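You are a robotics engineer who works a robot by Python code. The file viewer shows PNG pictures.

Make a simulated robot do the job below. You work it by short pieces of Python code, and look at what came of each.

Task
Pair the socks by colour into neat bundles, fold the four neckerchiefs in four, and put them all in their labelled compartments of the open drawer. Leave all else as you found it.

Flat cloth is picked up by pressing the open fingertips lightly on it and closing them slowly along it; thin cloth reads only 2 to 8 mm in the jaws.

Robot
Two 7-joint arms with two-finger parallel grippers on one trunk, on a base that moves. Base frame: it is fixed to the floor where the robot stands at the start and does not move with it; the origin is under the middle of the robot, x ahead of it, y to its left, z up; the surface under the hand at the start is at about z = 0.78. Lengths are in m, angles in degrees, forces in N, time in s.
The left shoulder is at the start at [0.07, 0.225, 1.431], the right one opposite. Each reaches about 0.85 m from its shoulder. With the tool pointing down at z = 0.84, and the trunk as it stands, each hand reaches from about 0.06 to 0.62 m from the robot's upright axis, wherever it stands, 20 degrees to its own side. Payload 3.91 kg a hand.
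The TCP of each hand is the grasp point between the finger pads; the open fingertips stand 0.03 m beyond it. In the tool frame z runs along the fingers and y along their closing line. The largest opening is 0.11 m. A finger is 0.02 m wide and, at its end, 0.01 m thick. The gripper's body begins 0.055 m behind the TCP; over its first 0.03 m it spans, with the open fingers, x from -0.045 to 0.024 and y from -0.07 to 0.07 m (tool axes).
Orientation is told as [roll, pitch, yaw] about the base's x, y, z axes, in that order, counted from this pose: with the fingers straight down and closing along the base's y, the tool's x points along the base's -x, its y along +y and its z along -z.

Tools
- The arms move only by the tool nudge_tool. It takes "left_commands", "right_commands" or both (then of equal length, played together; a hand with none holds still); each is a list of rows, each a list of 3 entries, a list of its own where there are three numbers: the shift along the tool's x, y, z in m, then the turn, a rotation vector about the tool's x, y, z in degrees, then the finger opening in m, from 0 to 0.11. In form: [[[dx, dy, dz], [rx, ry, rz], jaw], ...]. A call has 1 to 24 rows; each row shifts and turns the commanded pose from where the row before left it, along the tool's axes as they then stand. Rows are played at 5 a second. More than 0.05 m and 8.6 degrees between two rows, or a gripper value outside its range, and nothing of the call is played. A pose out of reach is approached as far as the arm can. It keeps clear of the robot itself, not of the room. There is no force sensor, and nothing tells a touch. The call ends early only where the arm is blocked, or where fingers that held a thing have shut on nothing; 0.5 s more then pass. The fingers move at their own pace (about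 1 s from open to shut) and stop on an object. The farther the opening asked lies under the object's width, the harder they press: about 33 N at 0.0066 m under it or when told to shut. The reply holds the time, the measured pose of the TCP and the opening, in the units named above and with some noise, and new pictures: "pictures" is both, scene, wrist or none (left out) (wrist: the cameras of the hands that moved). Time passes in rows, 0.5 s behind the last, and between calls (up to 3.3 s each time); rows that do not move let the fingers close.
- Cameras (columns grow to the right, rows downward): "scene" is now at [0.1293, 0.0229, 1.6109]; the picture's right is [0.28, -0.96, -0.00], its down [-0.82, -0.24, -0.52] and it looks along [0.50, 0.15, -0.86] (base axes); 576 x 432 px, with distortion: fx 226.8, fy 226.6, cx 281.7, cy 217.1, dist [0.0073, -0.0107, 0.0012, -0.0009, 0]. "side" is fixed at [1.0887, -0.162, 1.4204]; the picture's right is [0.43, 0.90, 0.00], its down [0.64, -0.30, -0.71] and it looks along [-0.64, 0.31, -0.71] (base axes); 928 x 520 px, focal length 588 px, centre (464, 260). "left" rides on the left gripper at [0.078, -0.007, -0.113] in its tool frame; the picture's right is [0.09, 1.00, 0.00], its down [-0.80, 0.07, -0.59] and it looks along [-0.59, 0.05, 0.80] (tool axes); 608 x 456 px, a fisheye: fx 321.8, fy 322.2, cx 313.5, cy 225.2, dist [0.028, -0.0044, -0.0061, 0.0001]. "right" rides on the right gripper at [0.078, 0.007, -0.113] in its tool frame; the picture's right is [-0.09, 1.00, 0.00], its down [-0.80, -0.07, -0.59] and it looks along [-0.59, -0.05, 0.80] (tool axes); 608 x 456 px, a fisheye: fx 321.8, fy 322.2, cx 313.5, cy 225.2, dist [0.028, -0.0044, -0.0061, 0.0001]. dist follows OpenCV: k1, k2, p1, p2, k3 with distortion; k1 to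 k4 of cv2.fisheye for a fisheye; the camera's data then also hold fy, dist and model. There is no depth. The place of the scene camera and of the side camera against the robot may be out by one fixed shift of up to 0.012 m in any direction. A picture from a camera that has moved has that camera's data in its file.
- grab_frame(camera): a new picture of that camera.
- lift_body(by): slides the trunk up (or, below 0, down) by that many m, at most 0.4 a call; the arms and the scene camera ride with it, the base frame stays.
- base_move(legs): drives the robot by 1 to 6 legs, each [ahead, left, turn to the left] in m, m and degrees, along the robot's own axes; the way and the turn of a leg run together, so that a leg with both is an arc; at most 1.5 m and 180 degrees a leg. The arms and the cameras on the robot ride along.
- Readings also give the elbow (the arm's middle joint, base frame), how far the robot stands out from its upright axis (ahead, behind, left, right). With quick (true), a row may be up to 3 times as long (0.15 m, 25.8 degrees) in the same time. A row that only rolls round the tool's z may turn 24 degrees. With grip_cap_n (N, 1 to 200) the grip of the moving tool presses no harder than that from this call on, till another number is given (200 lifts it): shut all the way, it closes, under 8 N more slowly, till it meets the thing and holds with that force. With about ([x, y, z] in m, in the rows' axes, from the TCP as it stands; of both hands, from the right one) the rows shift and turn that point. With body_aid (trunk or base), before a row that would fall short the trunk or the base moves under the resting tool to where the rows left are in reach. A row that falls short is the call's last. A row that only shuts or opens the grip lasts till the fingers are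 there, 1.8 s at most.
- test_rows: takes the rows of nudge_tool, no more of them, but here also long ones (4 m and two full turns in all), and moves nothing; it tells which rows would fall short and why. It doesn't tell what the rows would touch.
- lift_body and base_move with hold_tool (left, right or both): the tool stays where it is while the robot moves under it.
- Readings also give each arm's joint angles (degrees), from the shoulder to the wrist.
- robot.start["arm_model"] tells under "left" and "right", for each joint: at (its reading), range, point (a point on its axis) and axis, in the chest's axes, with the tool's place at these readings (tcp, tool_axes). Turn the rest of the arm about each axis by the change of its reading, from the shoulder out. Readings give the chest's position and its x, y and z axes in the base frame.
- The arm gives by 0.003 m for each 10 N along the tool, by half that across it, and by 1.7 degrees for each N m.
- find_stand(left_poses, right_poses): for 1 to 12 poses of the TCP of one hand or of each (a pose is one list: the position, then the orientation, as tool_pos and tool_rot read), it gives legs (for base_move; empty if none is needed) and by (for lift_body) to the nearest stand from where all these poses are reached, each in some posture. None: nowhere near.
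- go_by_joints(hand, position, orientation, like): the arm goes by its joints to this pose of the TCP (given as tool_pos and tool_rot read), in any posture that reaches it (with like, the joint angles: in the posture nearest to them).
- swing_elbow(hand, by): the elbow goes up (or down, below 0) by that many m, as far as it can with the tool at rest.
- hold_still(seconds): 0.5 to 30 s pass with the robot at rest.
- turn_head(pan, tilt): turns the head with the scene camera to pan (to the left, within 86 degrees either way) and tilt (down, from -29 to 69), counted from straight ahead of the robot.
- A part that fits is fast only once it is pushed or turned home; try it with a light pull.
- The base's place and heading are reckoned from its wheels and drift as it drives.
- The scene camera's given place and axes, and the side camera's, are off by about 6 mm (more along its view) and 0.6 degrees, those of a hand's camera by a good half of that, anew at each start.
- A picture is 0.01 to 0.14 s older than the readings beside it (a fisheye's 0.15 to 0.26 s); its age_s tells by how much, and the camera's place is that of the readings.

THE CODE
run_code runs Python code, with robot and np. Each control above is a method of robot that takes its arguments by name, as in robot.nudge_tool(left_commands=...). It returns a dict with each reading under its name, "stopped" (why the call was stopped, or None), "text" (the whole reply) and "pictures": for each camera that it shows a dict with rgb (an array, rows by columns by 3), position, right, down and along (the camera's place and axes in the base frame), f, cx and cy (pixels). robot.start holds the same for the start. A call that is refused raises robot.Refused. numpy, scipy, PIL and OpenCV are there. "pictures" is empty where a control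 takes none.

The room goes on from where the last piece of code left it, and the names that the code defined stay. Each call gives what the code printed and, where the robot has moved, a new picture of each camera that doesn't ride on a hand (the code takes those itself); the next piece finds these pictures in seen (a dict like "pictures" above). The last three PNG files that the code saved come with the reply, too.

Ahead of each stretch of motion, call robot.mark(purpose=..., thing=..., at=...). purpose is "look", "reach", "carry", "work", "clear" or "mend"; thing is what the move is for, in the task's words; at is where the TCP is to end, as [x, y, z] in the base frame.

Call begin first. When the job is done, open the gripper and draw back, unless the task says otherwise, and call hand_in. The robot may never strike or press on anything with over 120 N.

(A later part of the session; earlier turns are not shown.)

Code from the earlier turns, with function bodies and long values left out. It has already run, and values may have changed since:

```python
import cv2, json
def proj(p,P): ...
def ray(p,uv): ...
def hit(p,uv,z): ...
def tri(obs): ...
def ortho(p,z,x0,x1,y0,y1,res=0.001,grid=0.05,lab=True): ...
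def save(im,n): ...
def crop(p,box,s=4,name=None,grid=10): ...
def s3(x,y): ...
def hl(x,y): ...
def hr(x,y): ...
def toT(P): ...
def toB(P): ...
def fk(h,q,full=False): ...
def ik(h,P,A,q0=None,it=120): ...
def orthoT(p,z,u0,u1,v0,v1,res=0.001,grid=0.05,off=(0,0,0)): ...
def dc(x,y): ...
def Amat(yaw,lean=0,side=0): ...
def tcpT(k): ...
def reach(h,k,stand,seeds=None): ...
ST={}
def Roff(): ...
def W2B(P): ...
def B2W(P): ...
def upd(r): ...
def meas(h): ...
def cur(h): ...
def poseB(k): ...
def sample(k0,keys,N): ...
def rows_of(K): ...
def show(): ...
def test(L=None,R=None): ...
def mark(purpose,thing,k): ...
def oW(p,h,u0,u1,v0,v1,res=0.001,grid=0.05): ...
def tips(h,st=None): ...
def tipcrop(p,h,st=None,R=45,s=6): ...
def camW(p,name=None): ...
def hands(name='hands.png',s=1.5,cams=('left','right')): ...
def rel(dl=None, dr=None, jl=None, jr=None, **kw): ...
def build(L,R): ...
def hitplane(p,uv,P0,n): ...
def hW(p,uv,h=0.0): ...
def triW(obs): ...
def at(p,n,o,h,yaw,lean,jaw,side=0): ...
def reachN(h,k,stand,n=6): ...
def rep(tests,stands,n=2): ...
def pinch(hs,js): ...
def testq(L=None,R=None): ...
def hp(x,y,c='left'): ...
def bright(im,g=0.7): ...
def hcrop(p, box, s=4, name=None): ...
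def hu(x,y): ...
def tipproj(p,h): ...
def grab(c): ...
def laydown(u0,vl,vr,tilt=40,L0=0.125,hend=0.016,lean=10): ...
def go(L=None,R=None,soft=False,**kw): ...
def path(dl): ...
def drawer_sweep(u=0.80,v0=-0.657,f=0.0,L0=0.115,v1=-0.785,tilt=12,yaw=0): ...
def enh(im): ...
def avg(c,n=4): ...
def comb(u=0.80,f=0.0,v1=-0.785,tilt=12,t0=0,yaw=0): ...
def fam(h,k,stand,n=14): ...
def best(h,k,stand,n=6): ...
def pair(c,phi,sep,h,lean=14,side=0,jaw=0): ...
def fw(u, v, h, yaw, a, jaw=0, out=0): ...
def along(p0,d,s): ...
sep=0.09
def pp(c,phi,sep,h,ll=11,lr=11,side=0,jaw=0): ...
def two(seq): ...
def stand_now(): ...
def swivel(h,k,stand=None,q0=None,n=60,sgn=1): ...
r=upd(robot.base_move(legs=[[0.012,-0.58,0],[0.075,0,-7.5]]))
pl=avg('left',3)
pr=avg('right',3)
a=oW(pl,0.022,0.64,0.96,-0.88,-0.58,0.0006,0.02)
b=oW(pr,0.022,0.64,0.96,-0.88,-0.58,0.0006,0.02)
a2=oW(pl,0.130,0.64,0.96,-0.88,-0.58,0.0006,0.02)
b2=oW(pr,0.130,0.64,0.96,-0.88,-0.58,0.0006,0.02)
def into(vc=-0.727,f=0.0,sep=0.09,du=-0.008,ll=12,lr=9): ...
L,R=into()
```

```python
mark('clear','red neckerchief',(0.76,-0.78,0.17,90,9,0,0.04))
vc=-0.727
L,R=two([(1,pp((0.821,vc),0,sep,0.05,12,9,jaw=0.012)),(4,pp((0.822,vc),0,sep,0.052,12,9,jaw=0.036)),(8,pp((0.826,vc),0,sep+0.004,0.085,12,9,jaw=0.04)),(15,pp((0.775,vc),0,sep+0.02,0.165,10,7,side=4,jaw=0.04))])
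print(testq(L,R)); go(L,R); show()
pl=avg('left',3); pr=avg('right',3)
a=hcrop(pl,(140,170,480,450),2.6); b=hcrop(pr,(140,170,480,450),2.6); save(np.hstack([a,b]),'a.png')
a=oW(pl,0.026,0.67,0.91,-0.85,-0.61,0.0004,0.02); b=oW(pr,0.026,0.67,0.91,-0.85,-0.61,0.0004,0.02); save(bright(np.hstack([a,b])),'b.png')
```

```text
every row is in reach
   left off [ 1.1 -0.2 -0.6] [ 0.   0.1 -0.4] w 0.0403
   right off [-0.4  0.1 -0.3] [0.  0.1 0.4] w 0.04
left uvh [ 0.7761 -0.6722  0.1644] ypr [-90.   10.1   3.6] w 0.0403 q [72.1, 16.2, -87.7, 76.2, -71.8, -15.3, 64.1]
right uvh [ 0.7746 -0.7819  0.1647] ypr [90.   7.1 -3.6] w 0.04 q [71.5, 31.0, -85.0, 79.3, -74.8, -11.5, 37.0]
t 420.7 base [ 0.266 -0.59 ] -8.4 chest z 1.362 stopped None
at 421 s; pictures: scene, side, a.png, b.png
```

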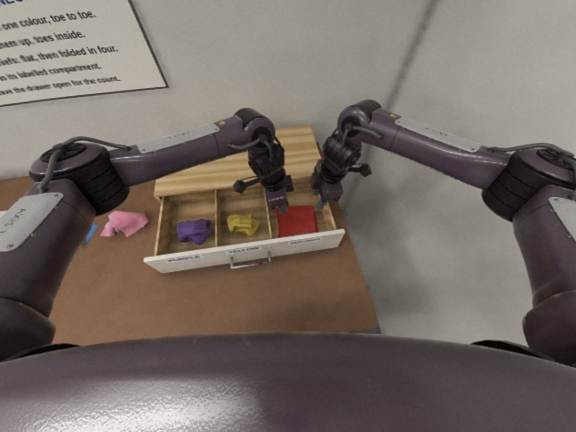

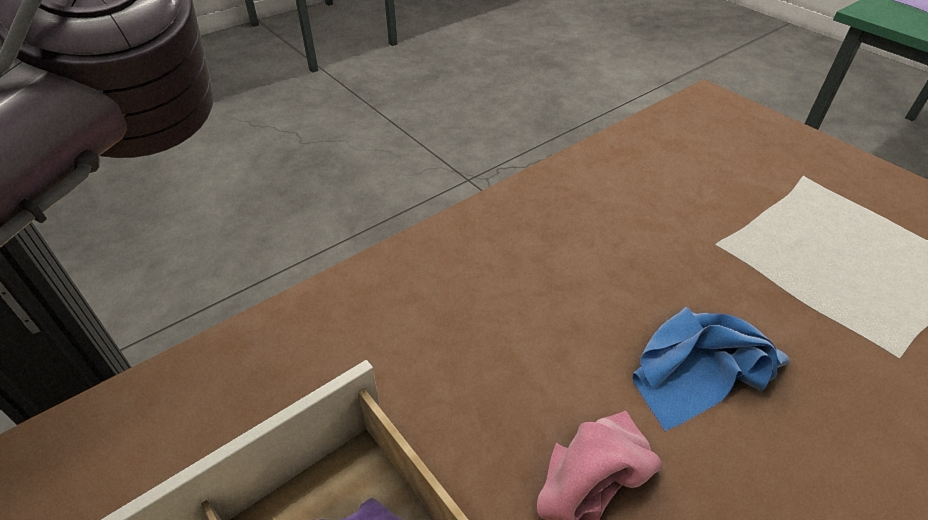

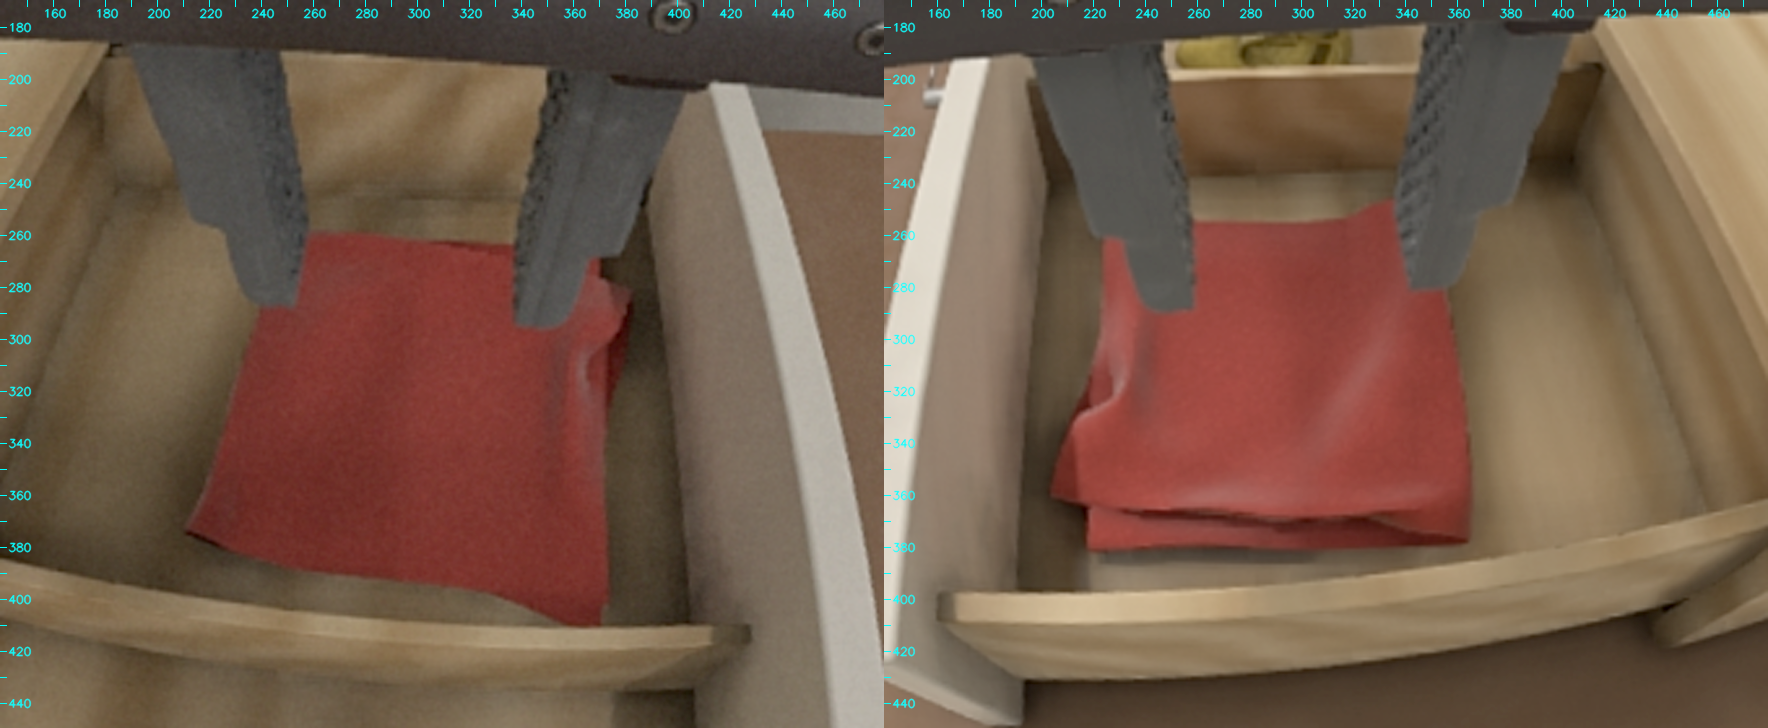

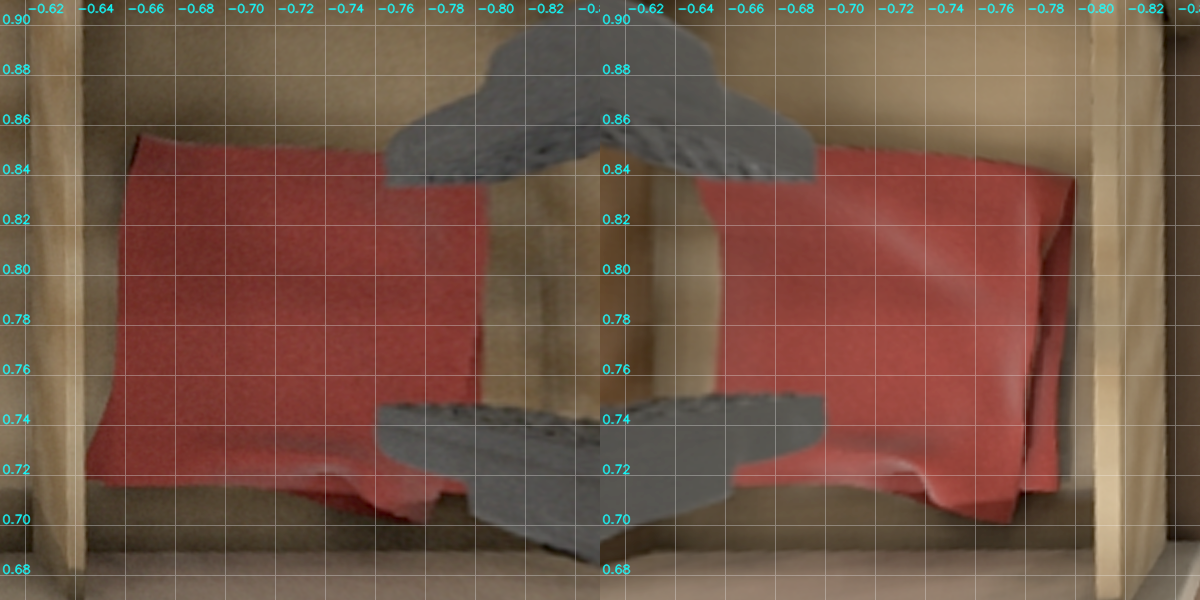

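```python
def leg_to(u,v,hd):
    u0,v0,h0,_=stand_now(); d=np.array([u-u0,v-v0]); dh=hd-h0
    # a leg with a turn is an arc: undo the mean rotation and the chord shortening
    a=np.radians(h0+dh/2); Rm=np.array([[np.cos(a),np.sin(a)],[-np.sin(a),np.cos(a)]])
    k=1 if abs(dh)<1e-3 else np.radians(dh/2)/np.sin(np.radians(dh/2))
    x=Rm@d*k; return [round(float(x[0]),4),round(float(x[1]),4),round(float(dh),2)]
mark('reach','white neckerchief',(0.883,0.36,0.002,90,10,0,0.04))
lg=leg_to(0.27,0.44,0); print(lg)
r=upd(robot.base_move(legs=[lg])); print(r['stopped']); show()
c=avg('scene',4); s=avg('side',3)
a=oW(c,0.001,0.68,1.08,0.26,0.68,0.0007,0.02); b=oW(s,0.001,0.68,1.08,0.26,0.68,0.0007,0.02); save(np.hstack([a,b]),'a.png')
P=hands('b.png',1.2)
```

```text
[-0.0714, 1.0286, 8.4]
None
left uvh [0.7908 0.4166 0.1645] ypr [-82.2  10.1   3.6] w 0.0403 q [72.1, 16.2, -87.7, 76.3, -71.8, -15.4, 64.1]
right uvh [0.8051 0.3076 0.165 ] ypr [97.9  7.  -4.1] w 0.04 q [71.4, 31.3, -85.0, 79.8, -74.5, -11.8, 37.1]
t 426.6 base [0.272 0.426] 0.0 chest z 1.362 stopped None
at 427 s; pictures: scene, side, a.png, b.png
```

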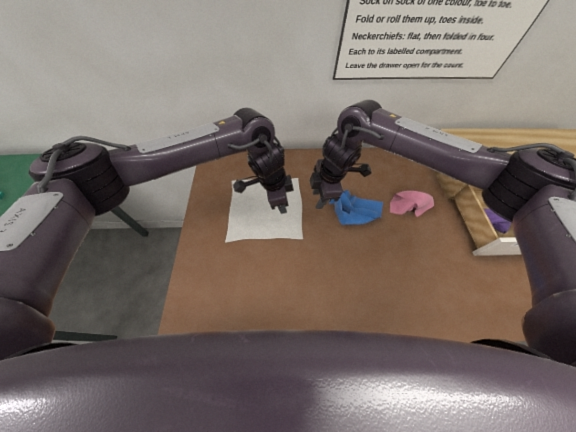

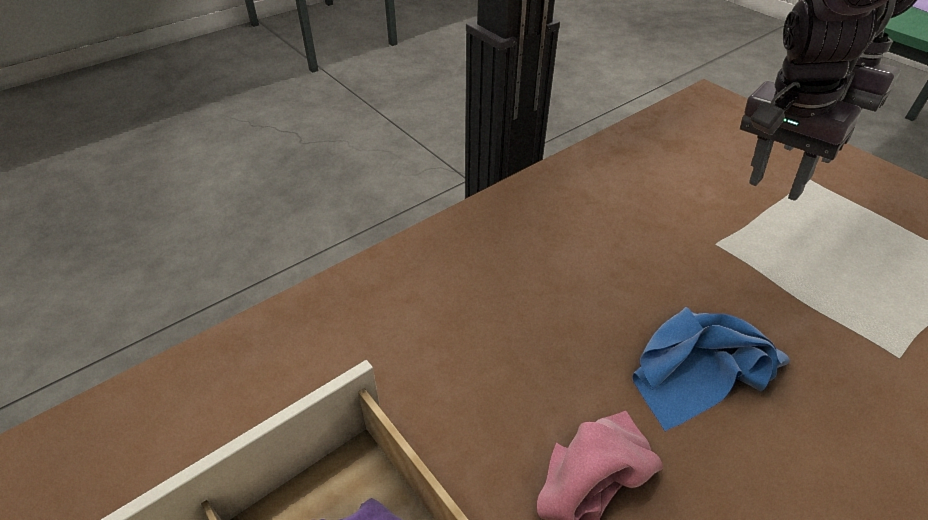

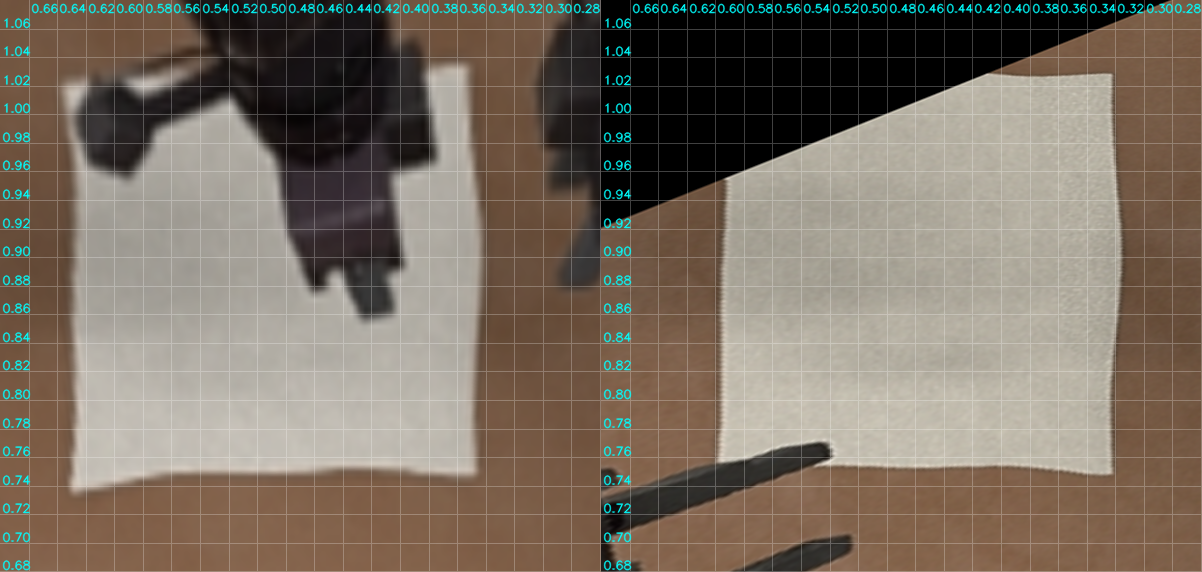

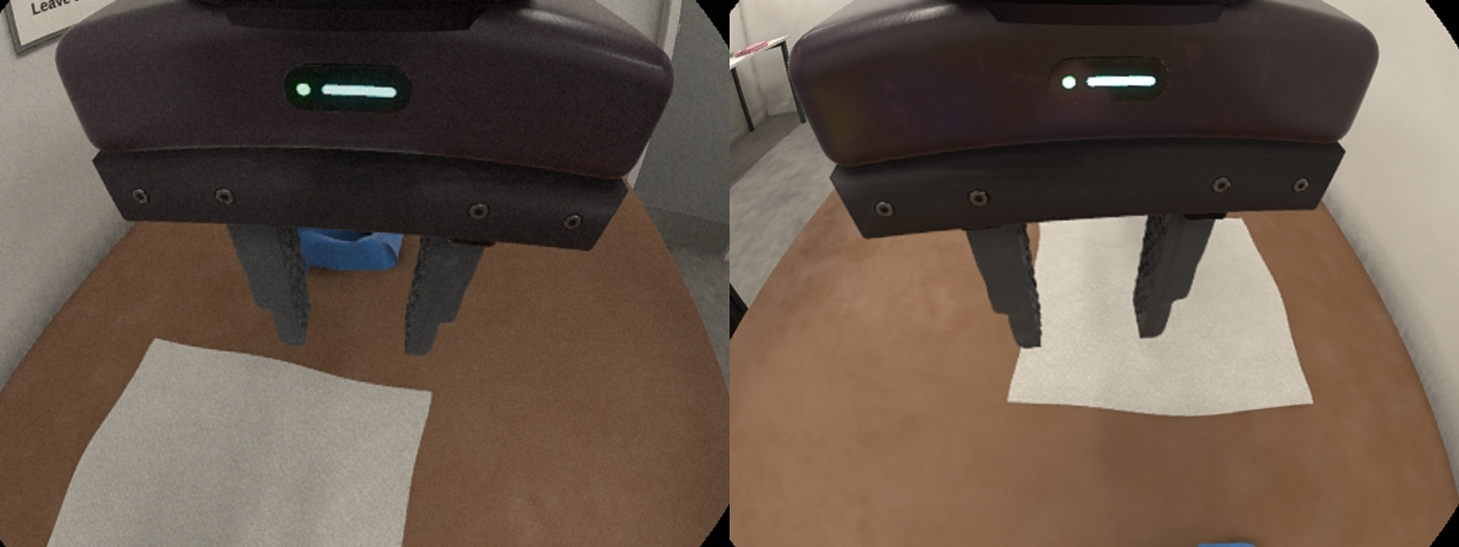

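```python
pl=avg('left',3); pr=avg('right',3)
def corner(p,uv,h=0.001,r=5):
    g=cv2.cvtColor(p['rgb'],cv2.COLOR_RGB2GRAY).astype(np.float32)
    q=cv2.cornerSubPix(g,np.array([[uv]],np.float32),(r,r),(-1,-1),(3,30,0.01))[0,0]
    return hW(p,tuple(q),h)
print('L',corner(pl,hu(155/1.2,339/1.2)),corner(pl,hu(431/1.2,392/1.2)))
print('R',corner(pr,hu((1008-729.6)/1.2,402/1.2)),corner(pr,hu((1312-729.6)/1.2,403/1.2)))
print('scene',[corner(c,uv,r=3) for uv in [(225,242),(303,239),(299,178),(233,180)]])
print('side',corner(s,(716,244)),corner(s,(900,357)))
```

```text
L [1.0309 0.3452] [0.7477 0.3424]
R [0.7483 0.3453] [1.0295 0.3492]
scene [array([0.7363, 0.6309]), array([0.7482, 0.3471]), array([1.0349, 0.3536]), array([1.0213, 0.6165])]
side [0.7483 0.3227] [1.0286 0.3222]
at 427 s; pictures: none, as the robot has not moved
```

```python
cw=(0.8835,0.486); phw=2.2; sw=0.208
L,R=two([(7,pp((0.85,0.455),4,0.18,0.10,10,10,side=2,jaw=0.04)),(13,pp(cw,phw,sw,0.035,10,10,jaw=0.04))])
print(testq(L,R))
print(testq(*two([(7,pp((0.85,0.455),4,0.18,0.10,10,10,side=2,jaw=0.04)),(13,pp(cw,phw,sw,0.035,10,10,jaw=0.04)),(18,pp(cw,phw,sw,-0.001,10,10,jaw=0.04))])))
def fold1(c,phi,sep,L0=0.125,tilt=40,hend=0.016,lean=10,t0=0):
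    e=np.array([np.cos(np.radians(phi)),np.sin(np.radians(phi))])
    prof=[(3,0.008,L0-0.002,3),(7,0.032,L0-0.03,12),(11,0.063,L0-0.063,22),(15,0.097,0.034,32),(20,0.128,hend,40)]
    return [(t0+t,pp(np.array(c)-e*d,phi,sep,h,lean,lean,side=sd*tilt/40)) for t,d,h,sd in prof]
st=stand_now()
c1=(0.745,0.515); ph1=22
for t,(l,r_) in [(0,pp(c1,ph1,sw,0.15,10,10))]+fold1(c1,ph1,sw)[2::2]:
    print(t,'L',best('left',l,st,2),'| R',best('right',r_,st,2))
l,r_=pp((0.685,0.49),ph1-90,0.09,0.002); print('L',best('left',l,st,2),'| R',best('right',r_,st,2))
```

```text
right hand would fall short: row 12 (row 12: joint 3 at its end (1 is at the shoulder); short by 0.005 m and 0.0 degrees; another posture of the arm reaches the last pose; with body_aid the robot looks for a place from which the r
right hand would fall short: row 13, 14, 15, 16, 17 (row 13: joint 3 at its end (1 is at the shoulder); short by 0.011 m and 0.0 degrees; the last pose is in reach with the trunk moved by -0.15 m; with body_aid the robot looks for
0 L n6 margin 27 el [0.54, 0.88, 0.55] q [83, 52, -110, 107, -57, -9, 73] | R n5 margin 24 el [0.64, 0.16, 0.55] q [86, 11, -113, 71, -60, 11, 40]
11 L n6 margin 29 el [0.24, 0.75, 0.32] q [-25, 21, -23, 115, 10, -63, -44] | R n6 margin 44 el [0.57, 0.05, 0.45] q [61, 33, -103, 95, -35, -29, 25]
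20 L n7 margin 27 el [0.26, 0.77, 0.32] q [-21, 28, -58, 103, 57, -36, -51] | R n7 margin 44 el [0.41, 0.01, 0.36] q [15, 43, -79, 100, 10, -32, -29]
L n6 margin 28 el [0.62, 0.69, 0.47] q [69, 11, -118, 58, -56, 8, -17] | R n6 margin 32 el [0.42, 0.17, 0.29] q [11, 9, -55, 83, -28, -71, 60]
at 427 s; pictures: scene, side
```

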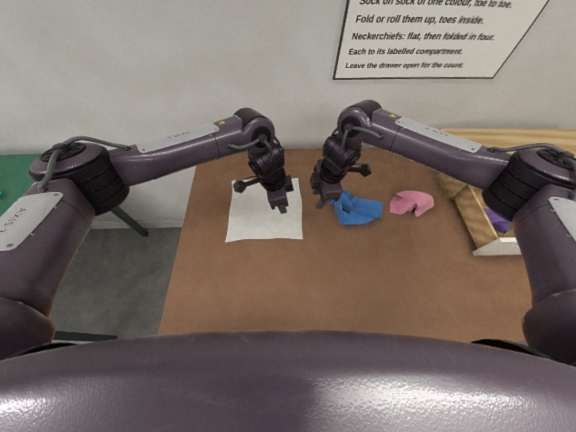

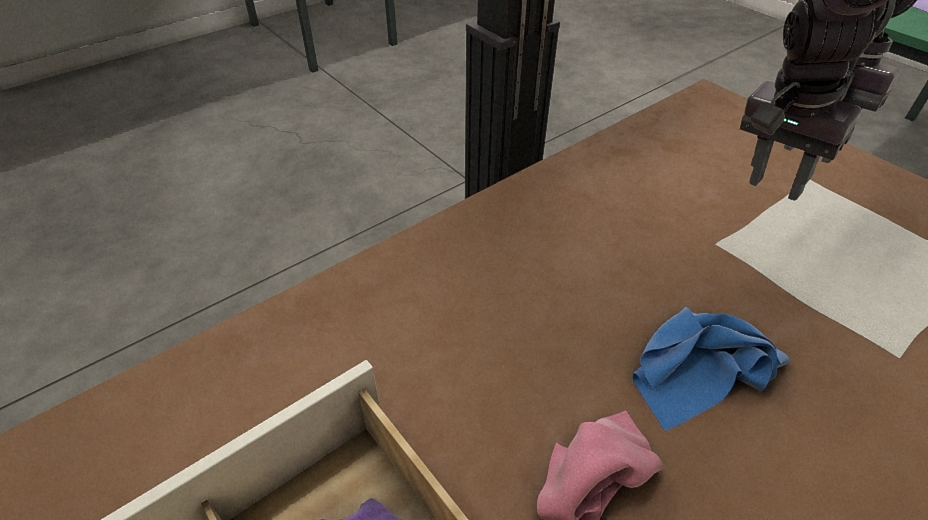

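```python
r=upd(robot.base_move(legs=[[0.027,0.035,0]])); print(r['stopped'])
full=[(7,pp((0.86,0.47),4,0.185,0.10,10,10,side=2,jaw=0.04)),(13,pp(cw,phw,sw,0.045,10,10,jaw=0.04)),(19,pp(cw,phw,sw,-0.001,10,10,jaw=0.04))]
t_=testq(*two(full)); print(t_)
if t_.startswith('every'):
    go(*two(full[:2])); 
show()
pl=avg('left',3); pr=avg('right',3)
a=oW(pl,0.001,0.70,1.06,0.30,0.68,0.0006,0.02); b=oW(pr,0.001,0.70,1.06,0.30,0.68,0.0006,0.02); save(bright(np.hstack([a,b])),'a.png')
```

```text
None
every row is in reach
   left off [-0.6 -1.4  1.1] [0.1 0.  0.4] w 0.0403
   right off [-1.4 -2.2  1.3] [ 0.   0.2 -0.2] w 0.04
left uvh [0.8789 0.5885 0.0461] ypr [-87.7  10.    0.4] w 0.0403 q [65.7, 17.0, -94.4, 44.5, -59.8, 0.4, 28.8]
right uvh [0.8861 0.3798 0.0463] ypr [92.2 10.2 -0.2] w 0.04 q [65.0, 5.1, -91.0, 29.9, -62.5, -0.1, 20.2]
t 431.9 base [0.294 0.462] -0.6 chest z 1.362 stopped None
at 432 s; pictures: scene, side, a.png
```

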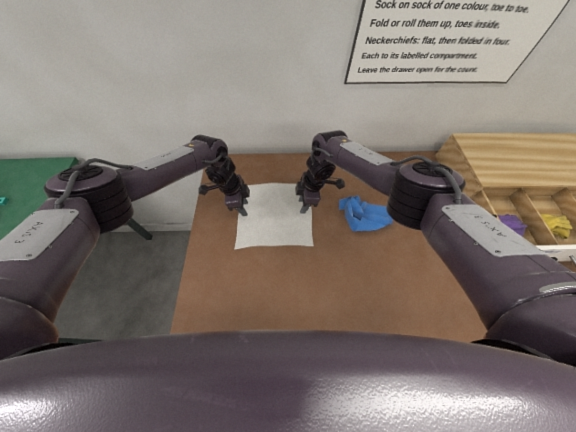

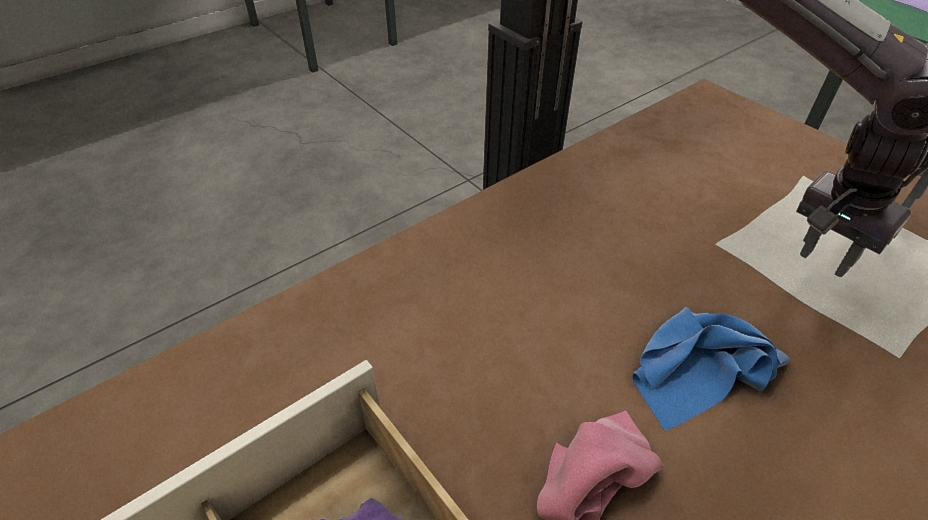

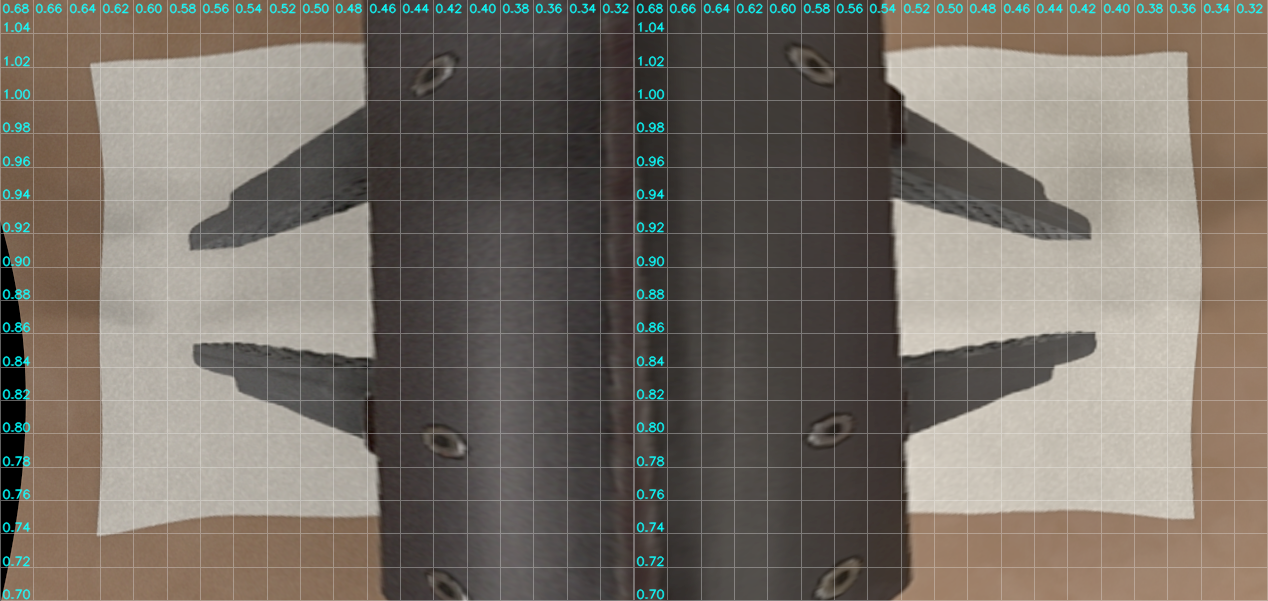

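```python
cw=(0.885,0.4815); phw=1.8; sw=0.208
seq=[(4,pp(cw,phw,sw,0.014,10,10,jaw=0.04)),(8,pp(cw,phw,sw,0.0002,10,10,jaw=0.04))]
print(testq(*two(seq))); go(*two(seq))
pinch('lr',[0.03,0.02,0.012,0]); show()
P=hands('b.png',1.2)
```

```text
every row is in reach
   left off [ 2.2 -0.4  2.4] [-0.   0.  -0.1] w 0.0403
   right off [0.9 1.4 2.6] [ 0.   0.2 -0.1] w 0.04
pinch 0.0029 0.0028 11.9
left uvh [0.8843 0.5845 0.0026] ypr [-88.6  10.   -0.1] w 0.0029 q [62.2, 2.1, -102.1, 17.4, -55.9, 12.3, 21.3]
right uvh [0.8892 0.3791 0.0028] ypr [91.8 10.2 -0.1] w 0.0028 q [63.8, -7.0, -131.6, 14.5, -43.7, 33.0, 42.1]
t 445.7 base [0.294 0.462] -0.6 chest z 1.3627 stopped None
at 446 s; pictures: scene, side, b.png
```

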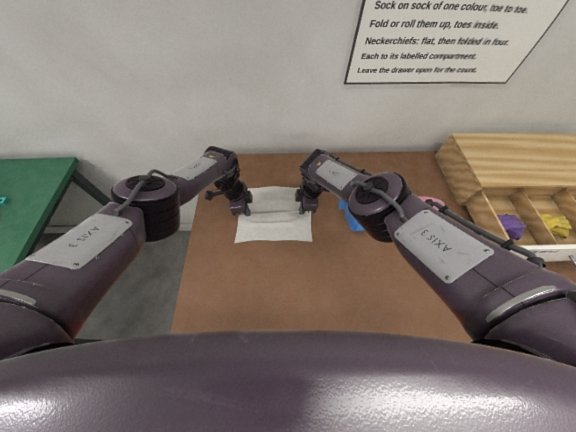

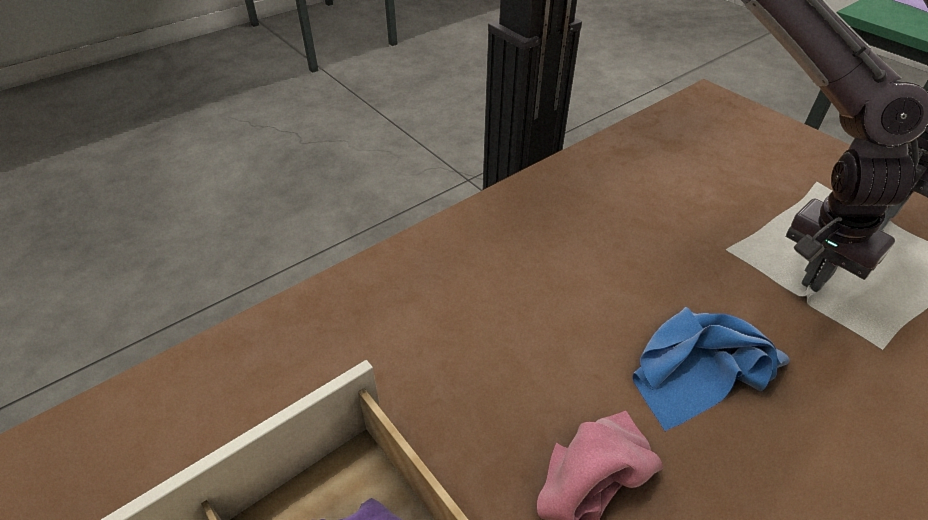

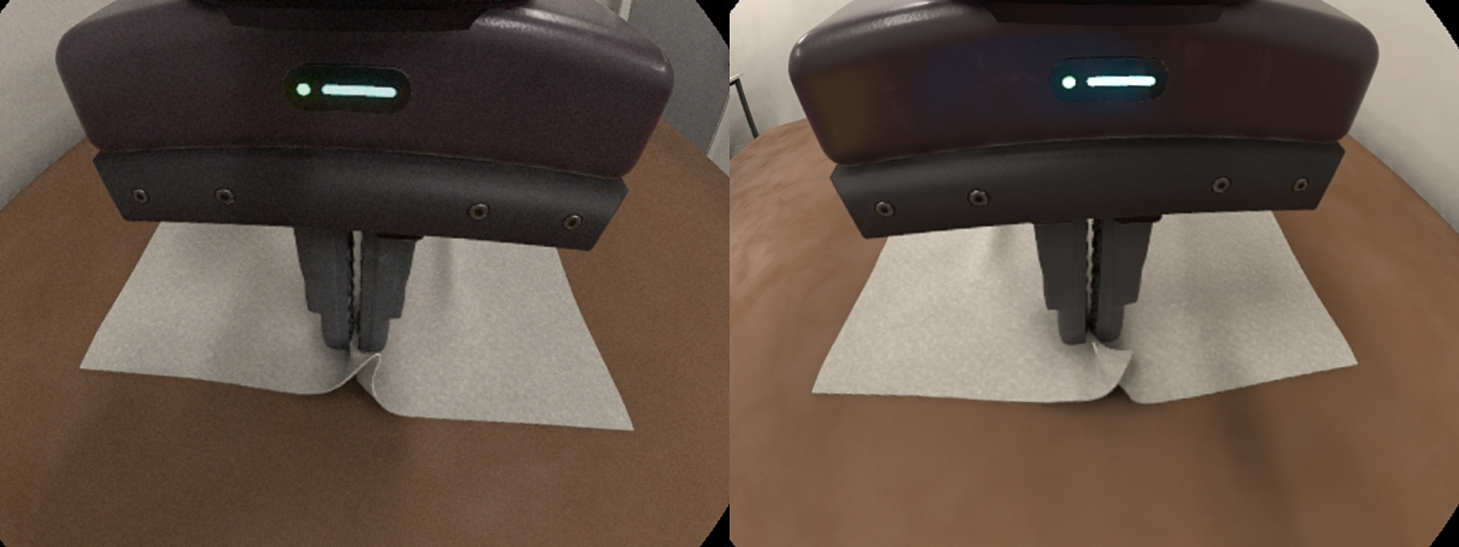

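```python
c1=(0.762,0.525); ph1=22; sw=0.2065
lift=[(3,pp((0.886,0.4818),1.8,0.2055,0.018,10,10)),(10,pp((0.878,0.483),3,sw,0.105,10,10)),(15,pp((0.835,0.497),10,sw,0.15,10,10,side=2)),(22,pp(c1,ph1,sw,0.15,10,10,side=2))]
t_=testq(*two(lift+fold1(c1,ph1,sw,t0=22))); print(t_); print(testq(*two(lift)))
mark('work','white neckerchief',fold1(c1,ph1,sw)[-1][1][1])
go(*two(lift)); show()
s=avg('side',2); save(bright(crop(s,(600,60,928,340),3,grid=20),0.8),'a.png')
P=hands('b.png',1.2)
```

```text
every row is in reach
every row is in reach
   left off [-2.4 -0.3  0.4] [-0.1 -0.  -0.2] w 0.0018
   right off [-0.7  0.2 -1. ] [-0.3 -0.   0.4] w 0.0018
left uvh [0.7209 0.6204 0.1504] ypr [-68.1  10.    1.8] w 0.0018 q [62.2, 52.1, -84.0, 110.0, -69.1, -20.7, 73.5]
right uvh [0.8    0.4294 0.149 ] ypr [111.7  10.   -1.6] w 0.0018 q [85.8, 17.9, -111.3, 79.3, -59.2, 6.5, 40.8]
t 451.3 base [0.294 0.462] -0.6 chest z 1.3618 stopped None
at 452 s; pictures: scene, side, a.png, b.png
```

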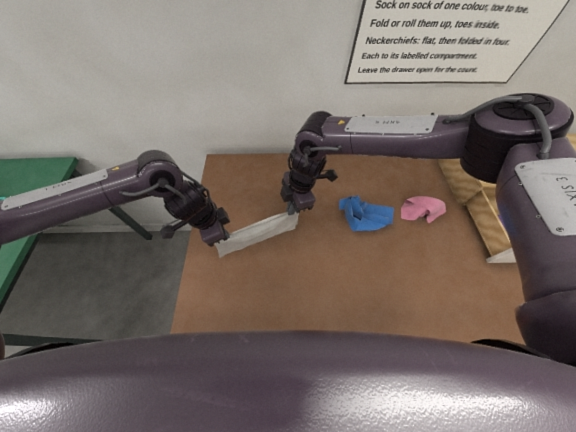

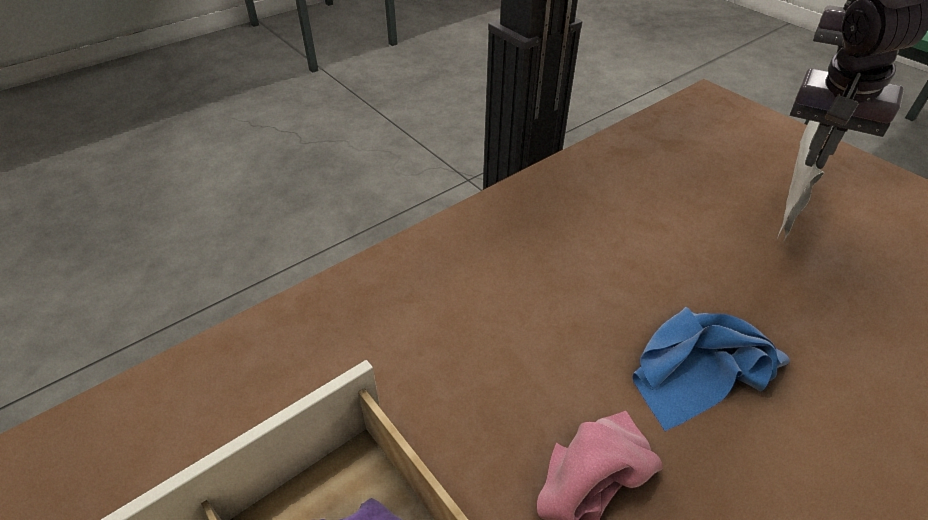

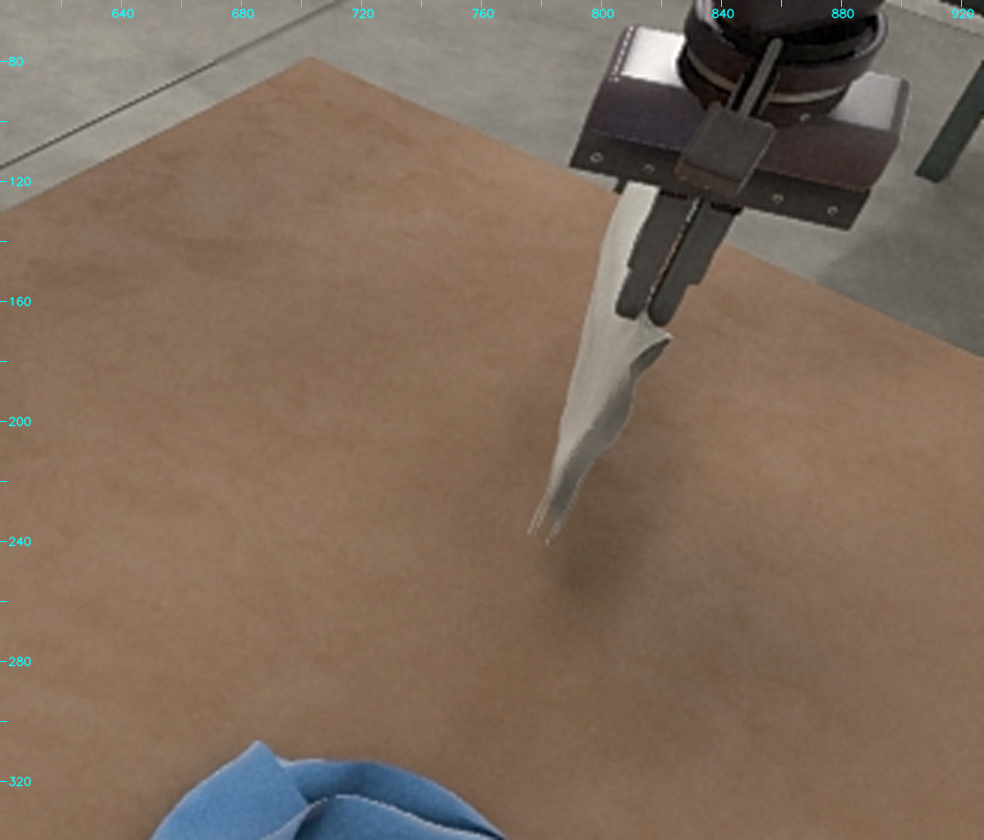

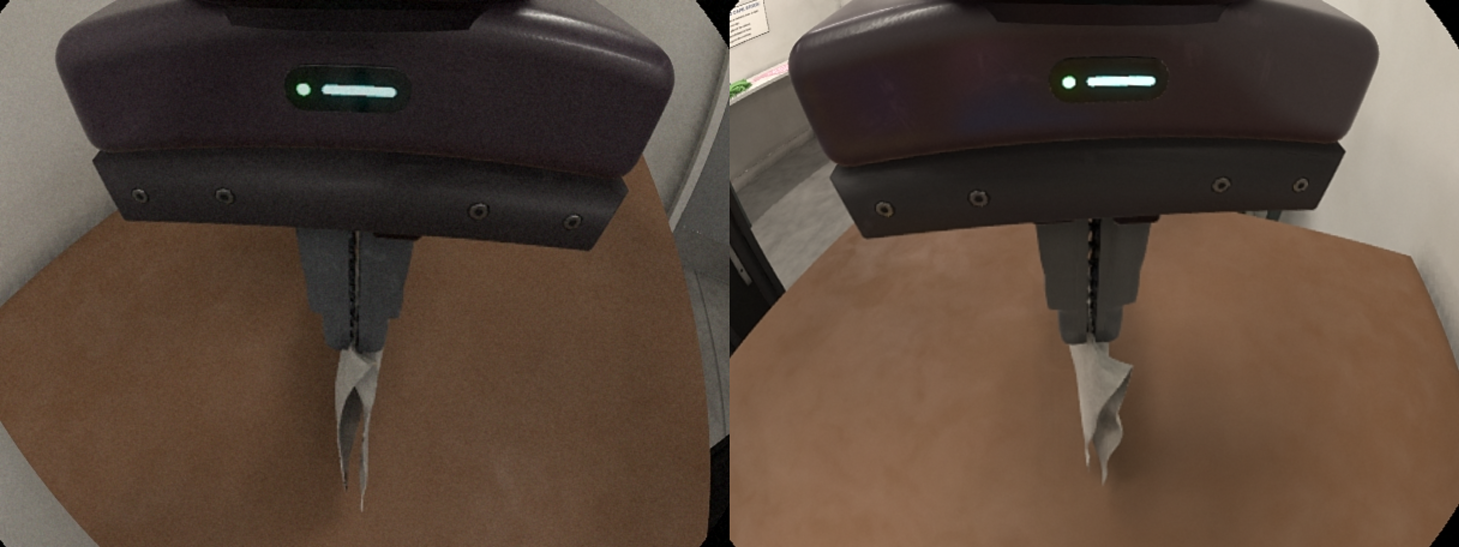

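```python
seq=fold1(c1,ph1,sw,L0=0.126,t0=1)
print(testq(*two(seq))); go(*two(seq)); show()
P=hands('b.png',1.3)
e1=np.array([np.cos(np.radians(ph1)),np.sin(np.radians(ph1))]); ce=np.array(c1)-0.128*e1; cf=np.array(c1)-0.066*e1
rel1=[(3,pp(ce,ph1,sw,0.017,10,10,side=40,jaw=0.02)),(6,pp(ce-0.022*e1,ph1,sw,0.034,10,10,side=37,jaw=0.03)),(10,pp(ce-0.012*e1,ph1-12,0.19,0.07,10,10,side=22,jaw=0.04)),(17,pp(ce+0.03*e1,ph1-55,0.15,0.09,10,10,side=6,jaw=0.04)),(24,pp(cf,ph1-90,0.115,0.075,11,10,side=0,jaw=0.04))]
print(testq(*two(rel1)))
```

```text
every row is in reach
   left off [-0.6 -1.7  0.6] [ 0.3 -0.2 -0.2] w 0.0018
   right off [ 0.6 -2.8  1. ] [ 0.5 -0.1  0.1] w 0.0018
left uvh [0.6041 0.5711 0.0166] ypr [-67.7   9.8  39.8] w 0.0018 q [56.7, 22.0, -141.2, 106.0, 8.3, -84.4, 62.1]
right uvh [0.6826 0.3785 0.017 ] ypr [112.5   9.9 -39.9] w 0.0018 q [51.5, 43.5, -124.9, 102.1, 21.2, -34.5, -4.6]
t 456.7 base [0.294 0.462] -0.6 chest z 1.3611 stopped None
every row is in reach
at 457 s; pictures: scene, side, b.png
```

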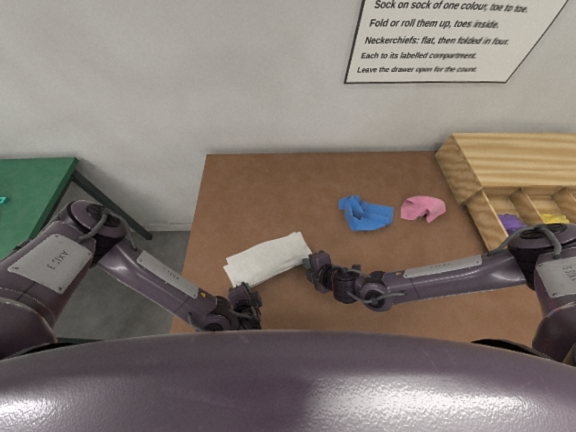

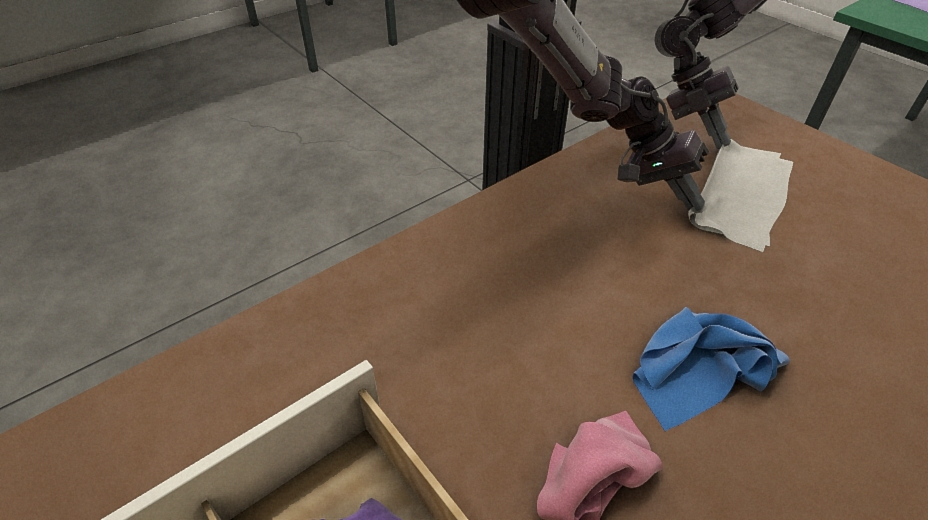

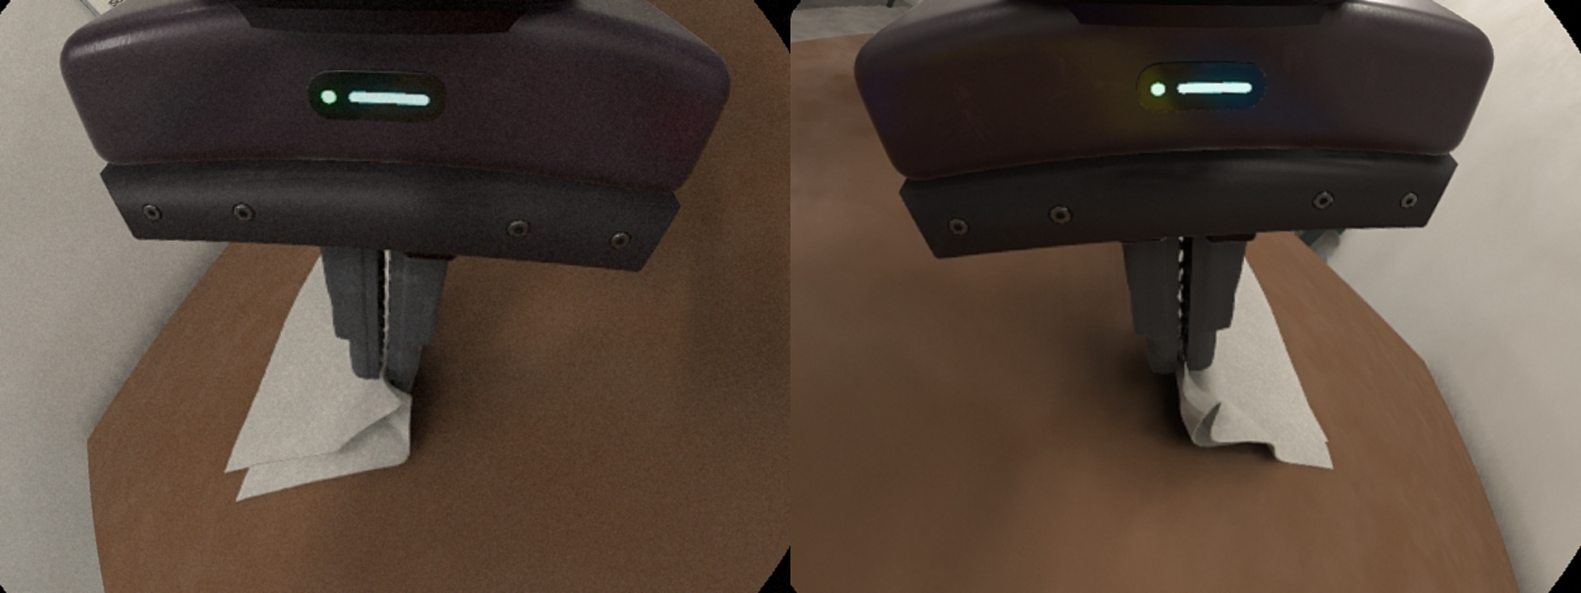

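```python
mark('reach','white neckerchief',pp(cf,ph1-90,0.09,0.002)[1])
go(*two(rel1)); show()
pl=avg('left',3); pr=avg('right',3); s=avg('side',3)
a=oW(pl,0.002,0.54,0.86,0.32,0.68,0.0006,0.02); b=oW(pr,0.002,0.54,0.86,0.32,0.68,0.0006,0.02); save(bright(np.hstack([a,b])),'a.png')
P=hands('b.png',1.3)
```

```text
left off [0.4 1.4 1.1] [ 0.1 -0.1  0.2] w 0.0405
   right off [-0.1  0.8 -0.4] [-0.4  0.3 -0.1] w 0.0407
left uvh [0.7545 0.5232 0.0761] ypr [-157.9   10.9    0.2] w 0.0405 q [76.1, 16.0, -111.4, 71.9, -63.7, 5.3, -10.4]
right uvh [0.6474 0.4796 0.0746] ypr [21.6 10.3 -0.1] w 0.0407 q [44.4, 17.2, -83.0, 96.0, -75.8, -51.7, 134.9]
t 461.9 base [0.294 0.462] -0.6 chest z 1.3613 stopped None
at 462 s; pictures: scene, side, a.png, b.png
```

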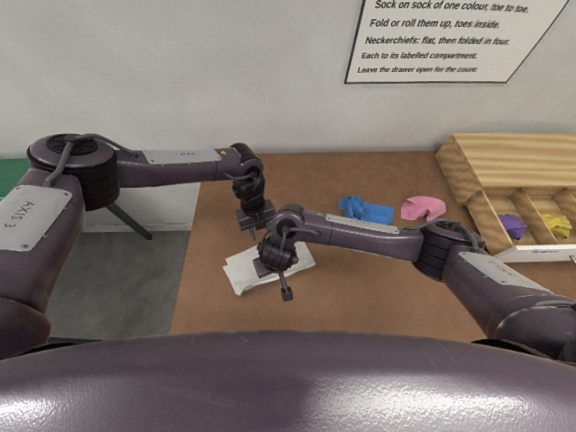

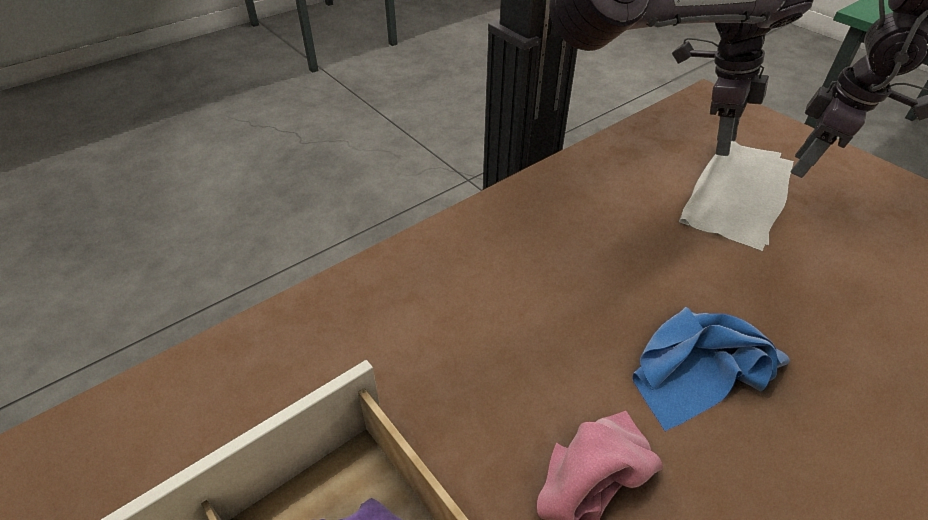

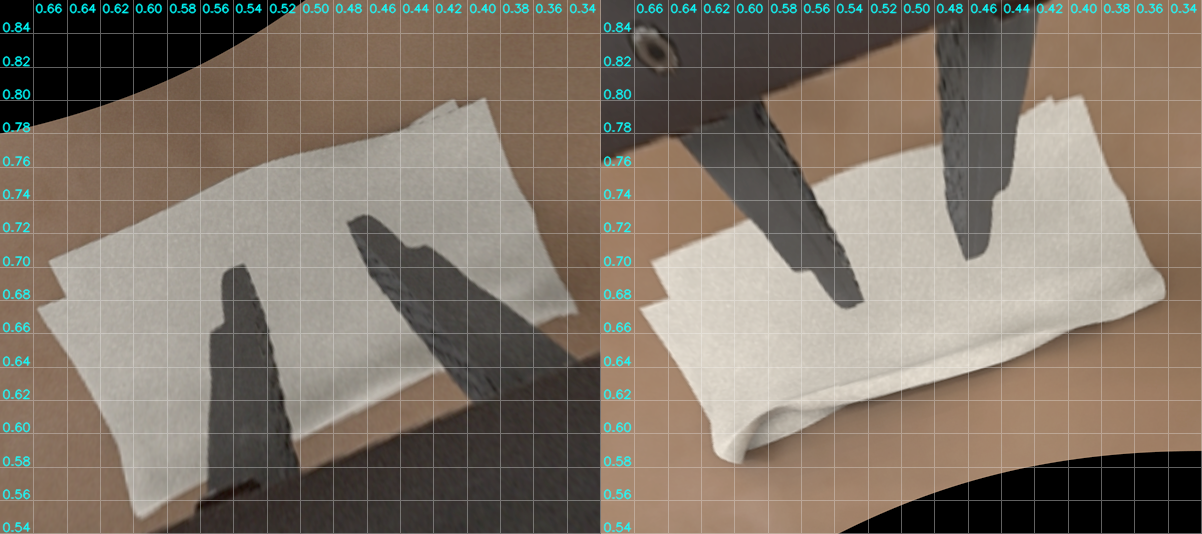

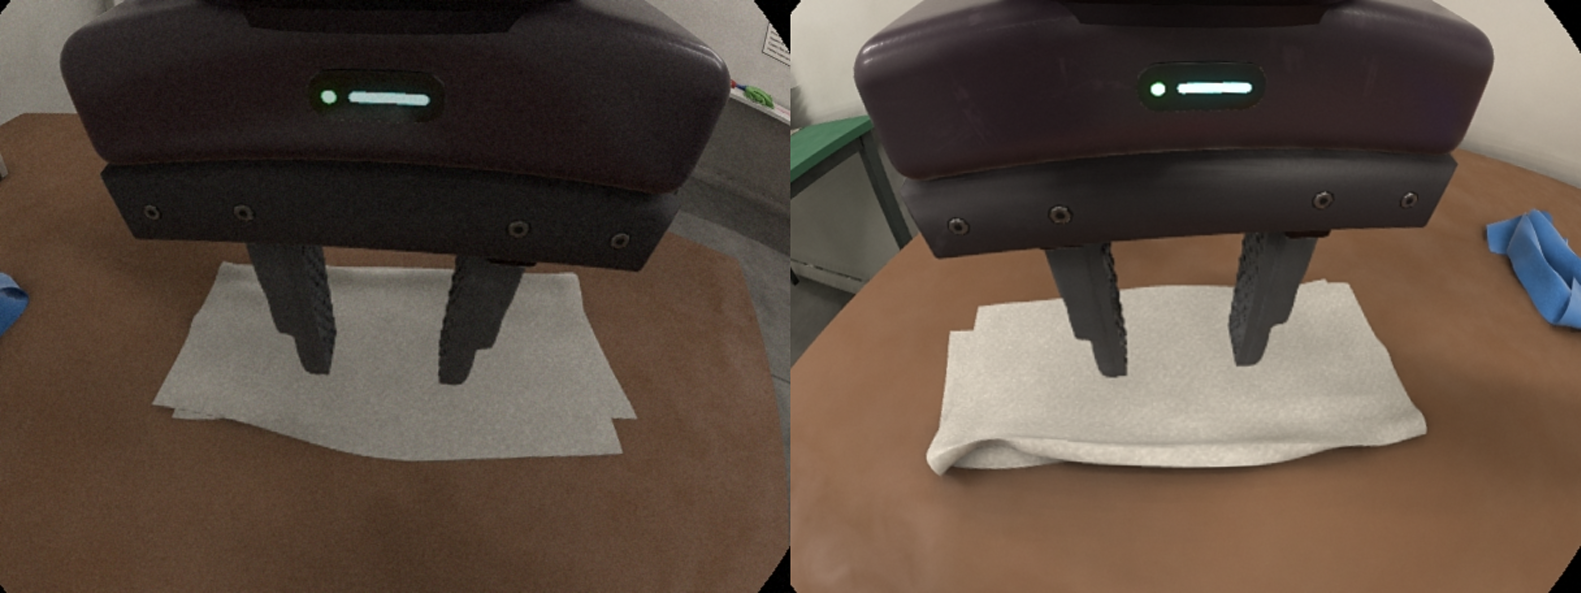

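```python
d1=np.array([-e1[1],e1[0]])
def ed(e,d): return tuple(e*e1+d*d1)
for nm,uv in dict(topL=(621.5,453),lowL=(636,418),topR=(153,404),lowR=(173,417)).items():
    X=corner(pl,hu(uv[0]/1.3,uv[1]/1.3),0.0015,r=3); print(nm,X,round(X@e1,4),round(X@d1,4))
yl=ph1-180; yr=ph1
L=[(7,(*ed(0.853,0.325),0.04,yl,17,0,0.004)),(10,(*ed(0.851,0.352),0.014,yl,20,0,0)),(14,(*ed(0.851,0.353),0.0032,yl,20,0,0))]
R=[(7,(*ed(0.785,0.272),0.055,yr,17,0,0.05)),(10,(*ed(0.797,0.288),0.04,yr,21,0,0.05)),(14,(*ed(0.80,0.29),0.03,yr,22,0,0.05))]
print(testq(L,R))
R2=[(14,R[-1][1]),(18,(*ed(0.80,0.29),0.007,yr,22,0,0.05)),(24,(*ed(0.735,0.29),0.007,yr,22,0,0.05))]
print(testq(L+[(24,L[-1][1])],R[:-1]+R2))
```

```text
topL [0.7032 0.6514] 0.896 0.3405
lowL [0.675  0.6583] 0.8725 0.3575
topR [0.8017 0.3889] 0.889 0.0603
lowR [0.8006 0.4073] 0.8949 0.0777
every row is in reach
every row is in reach
at 462 s; pictures: scene, side
```

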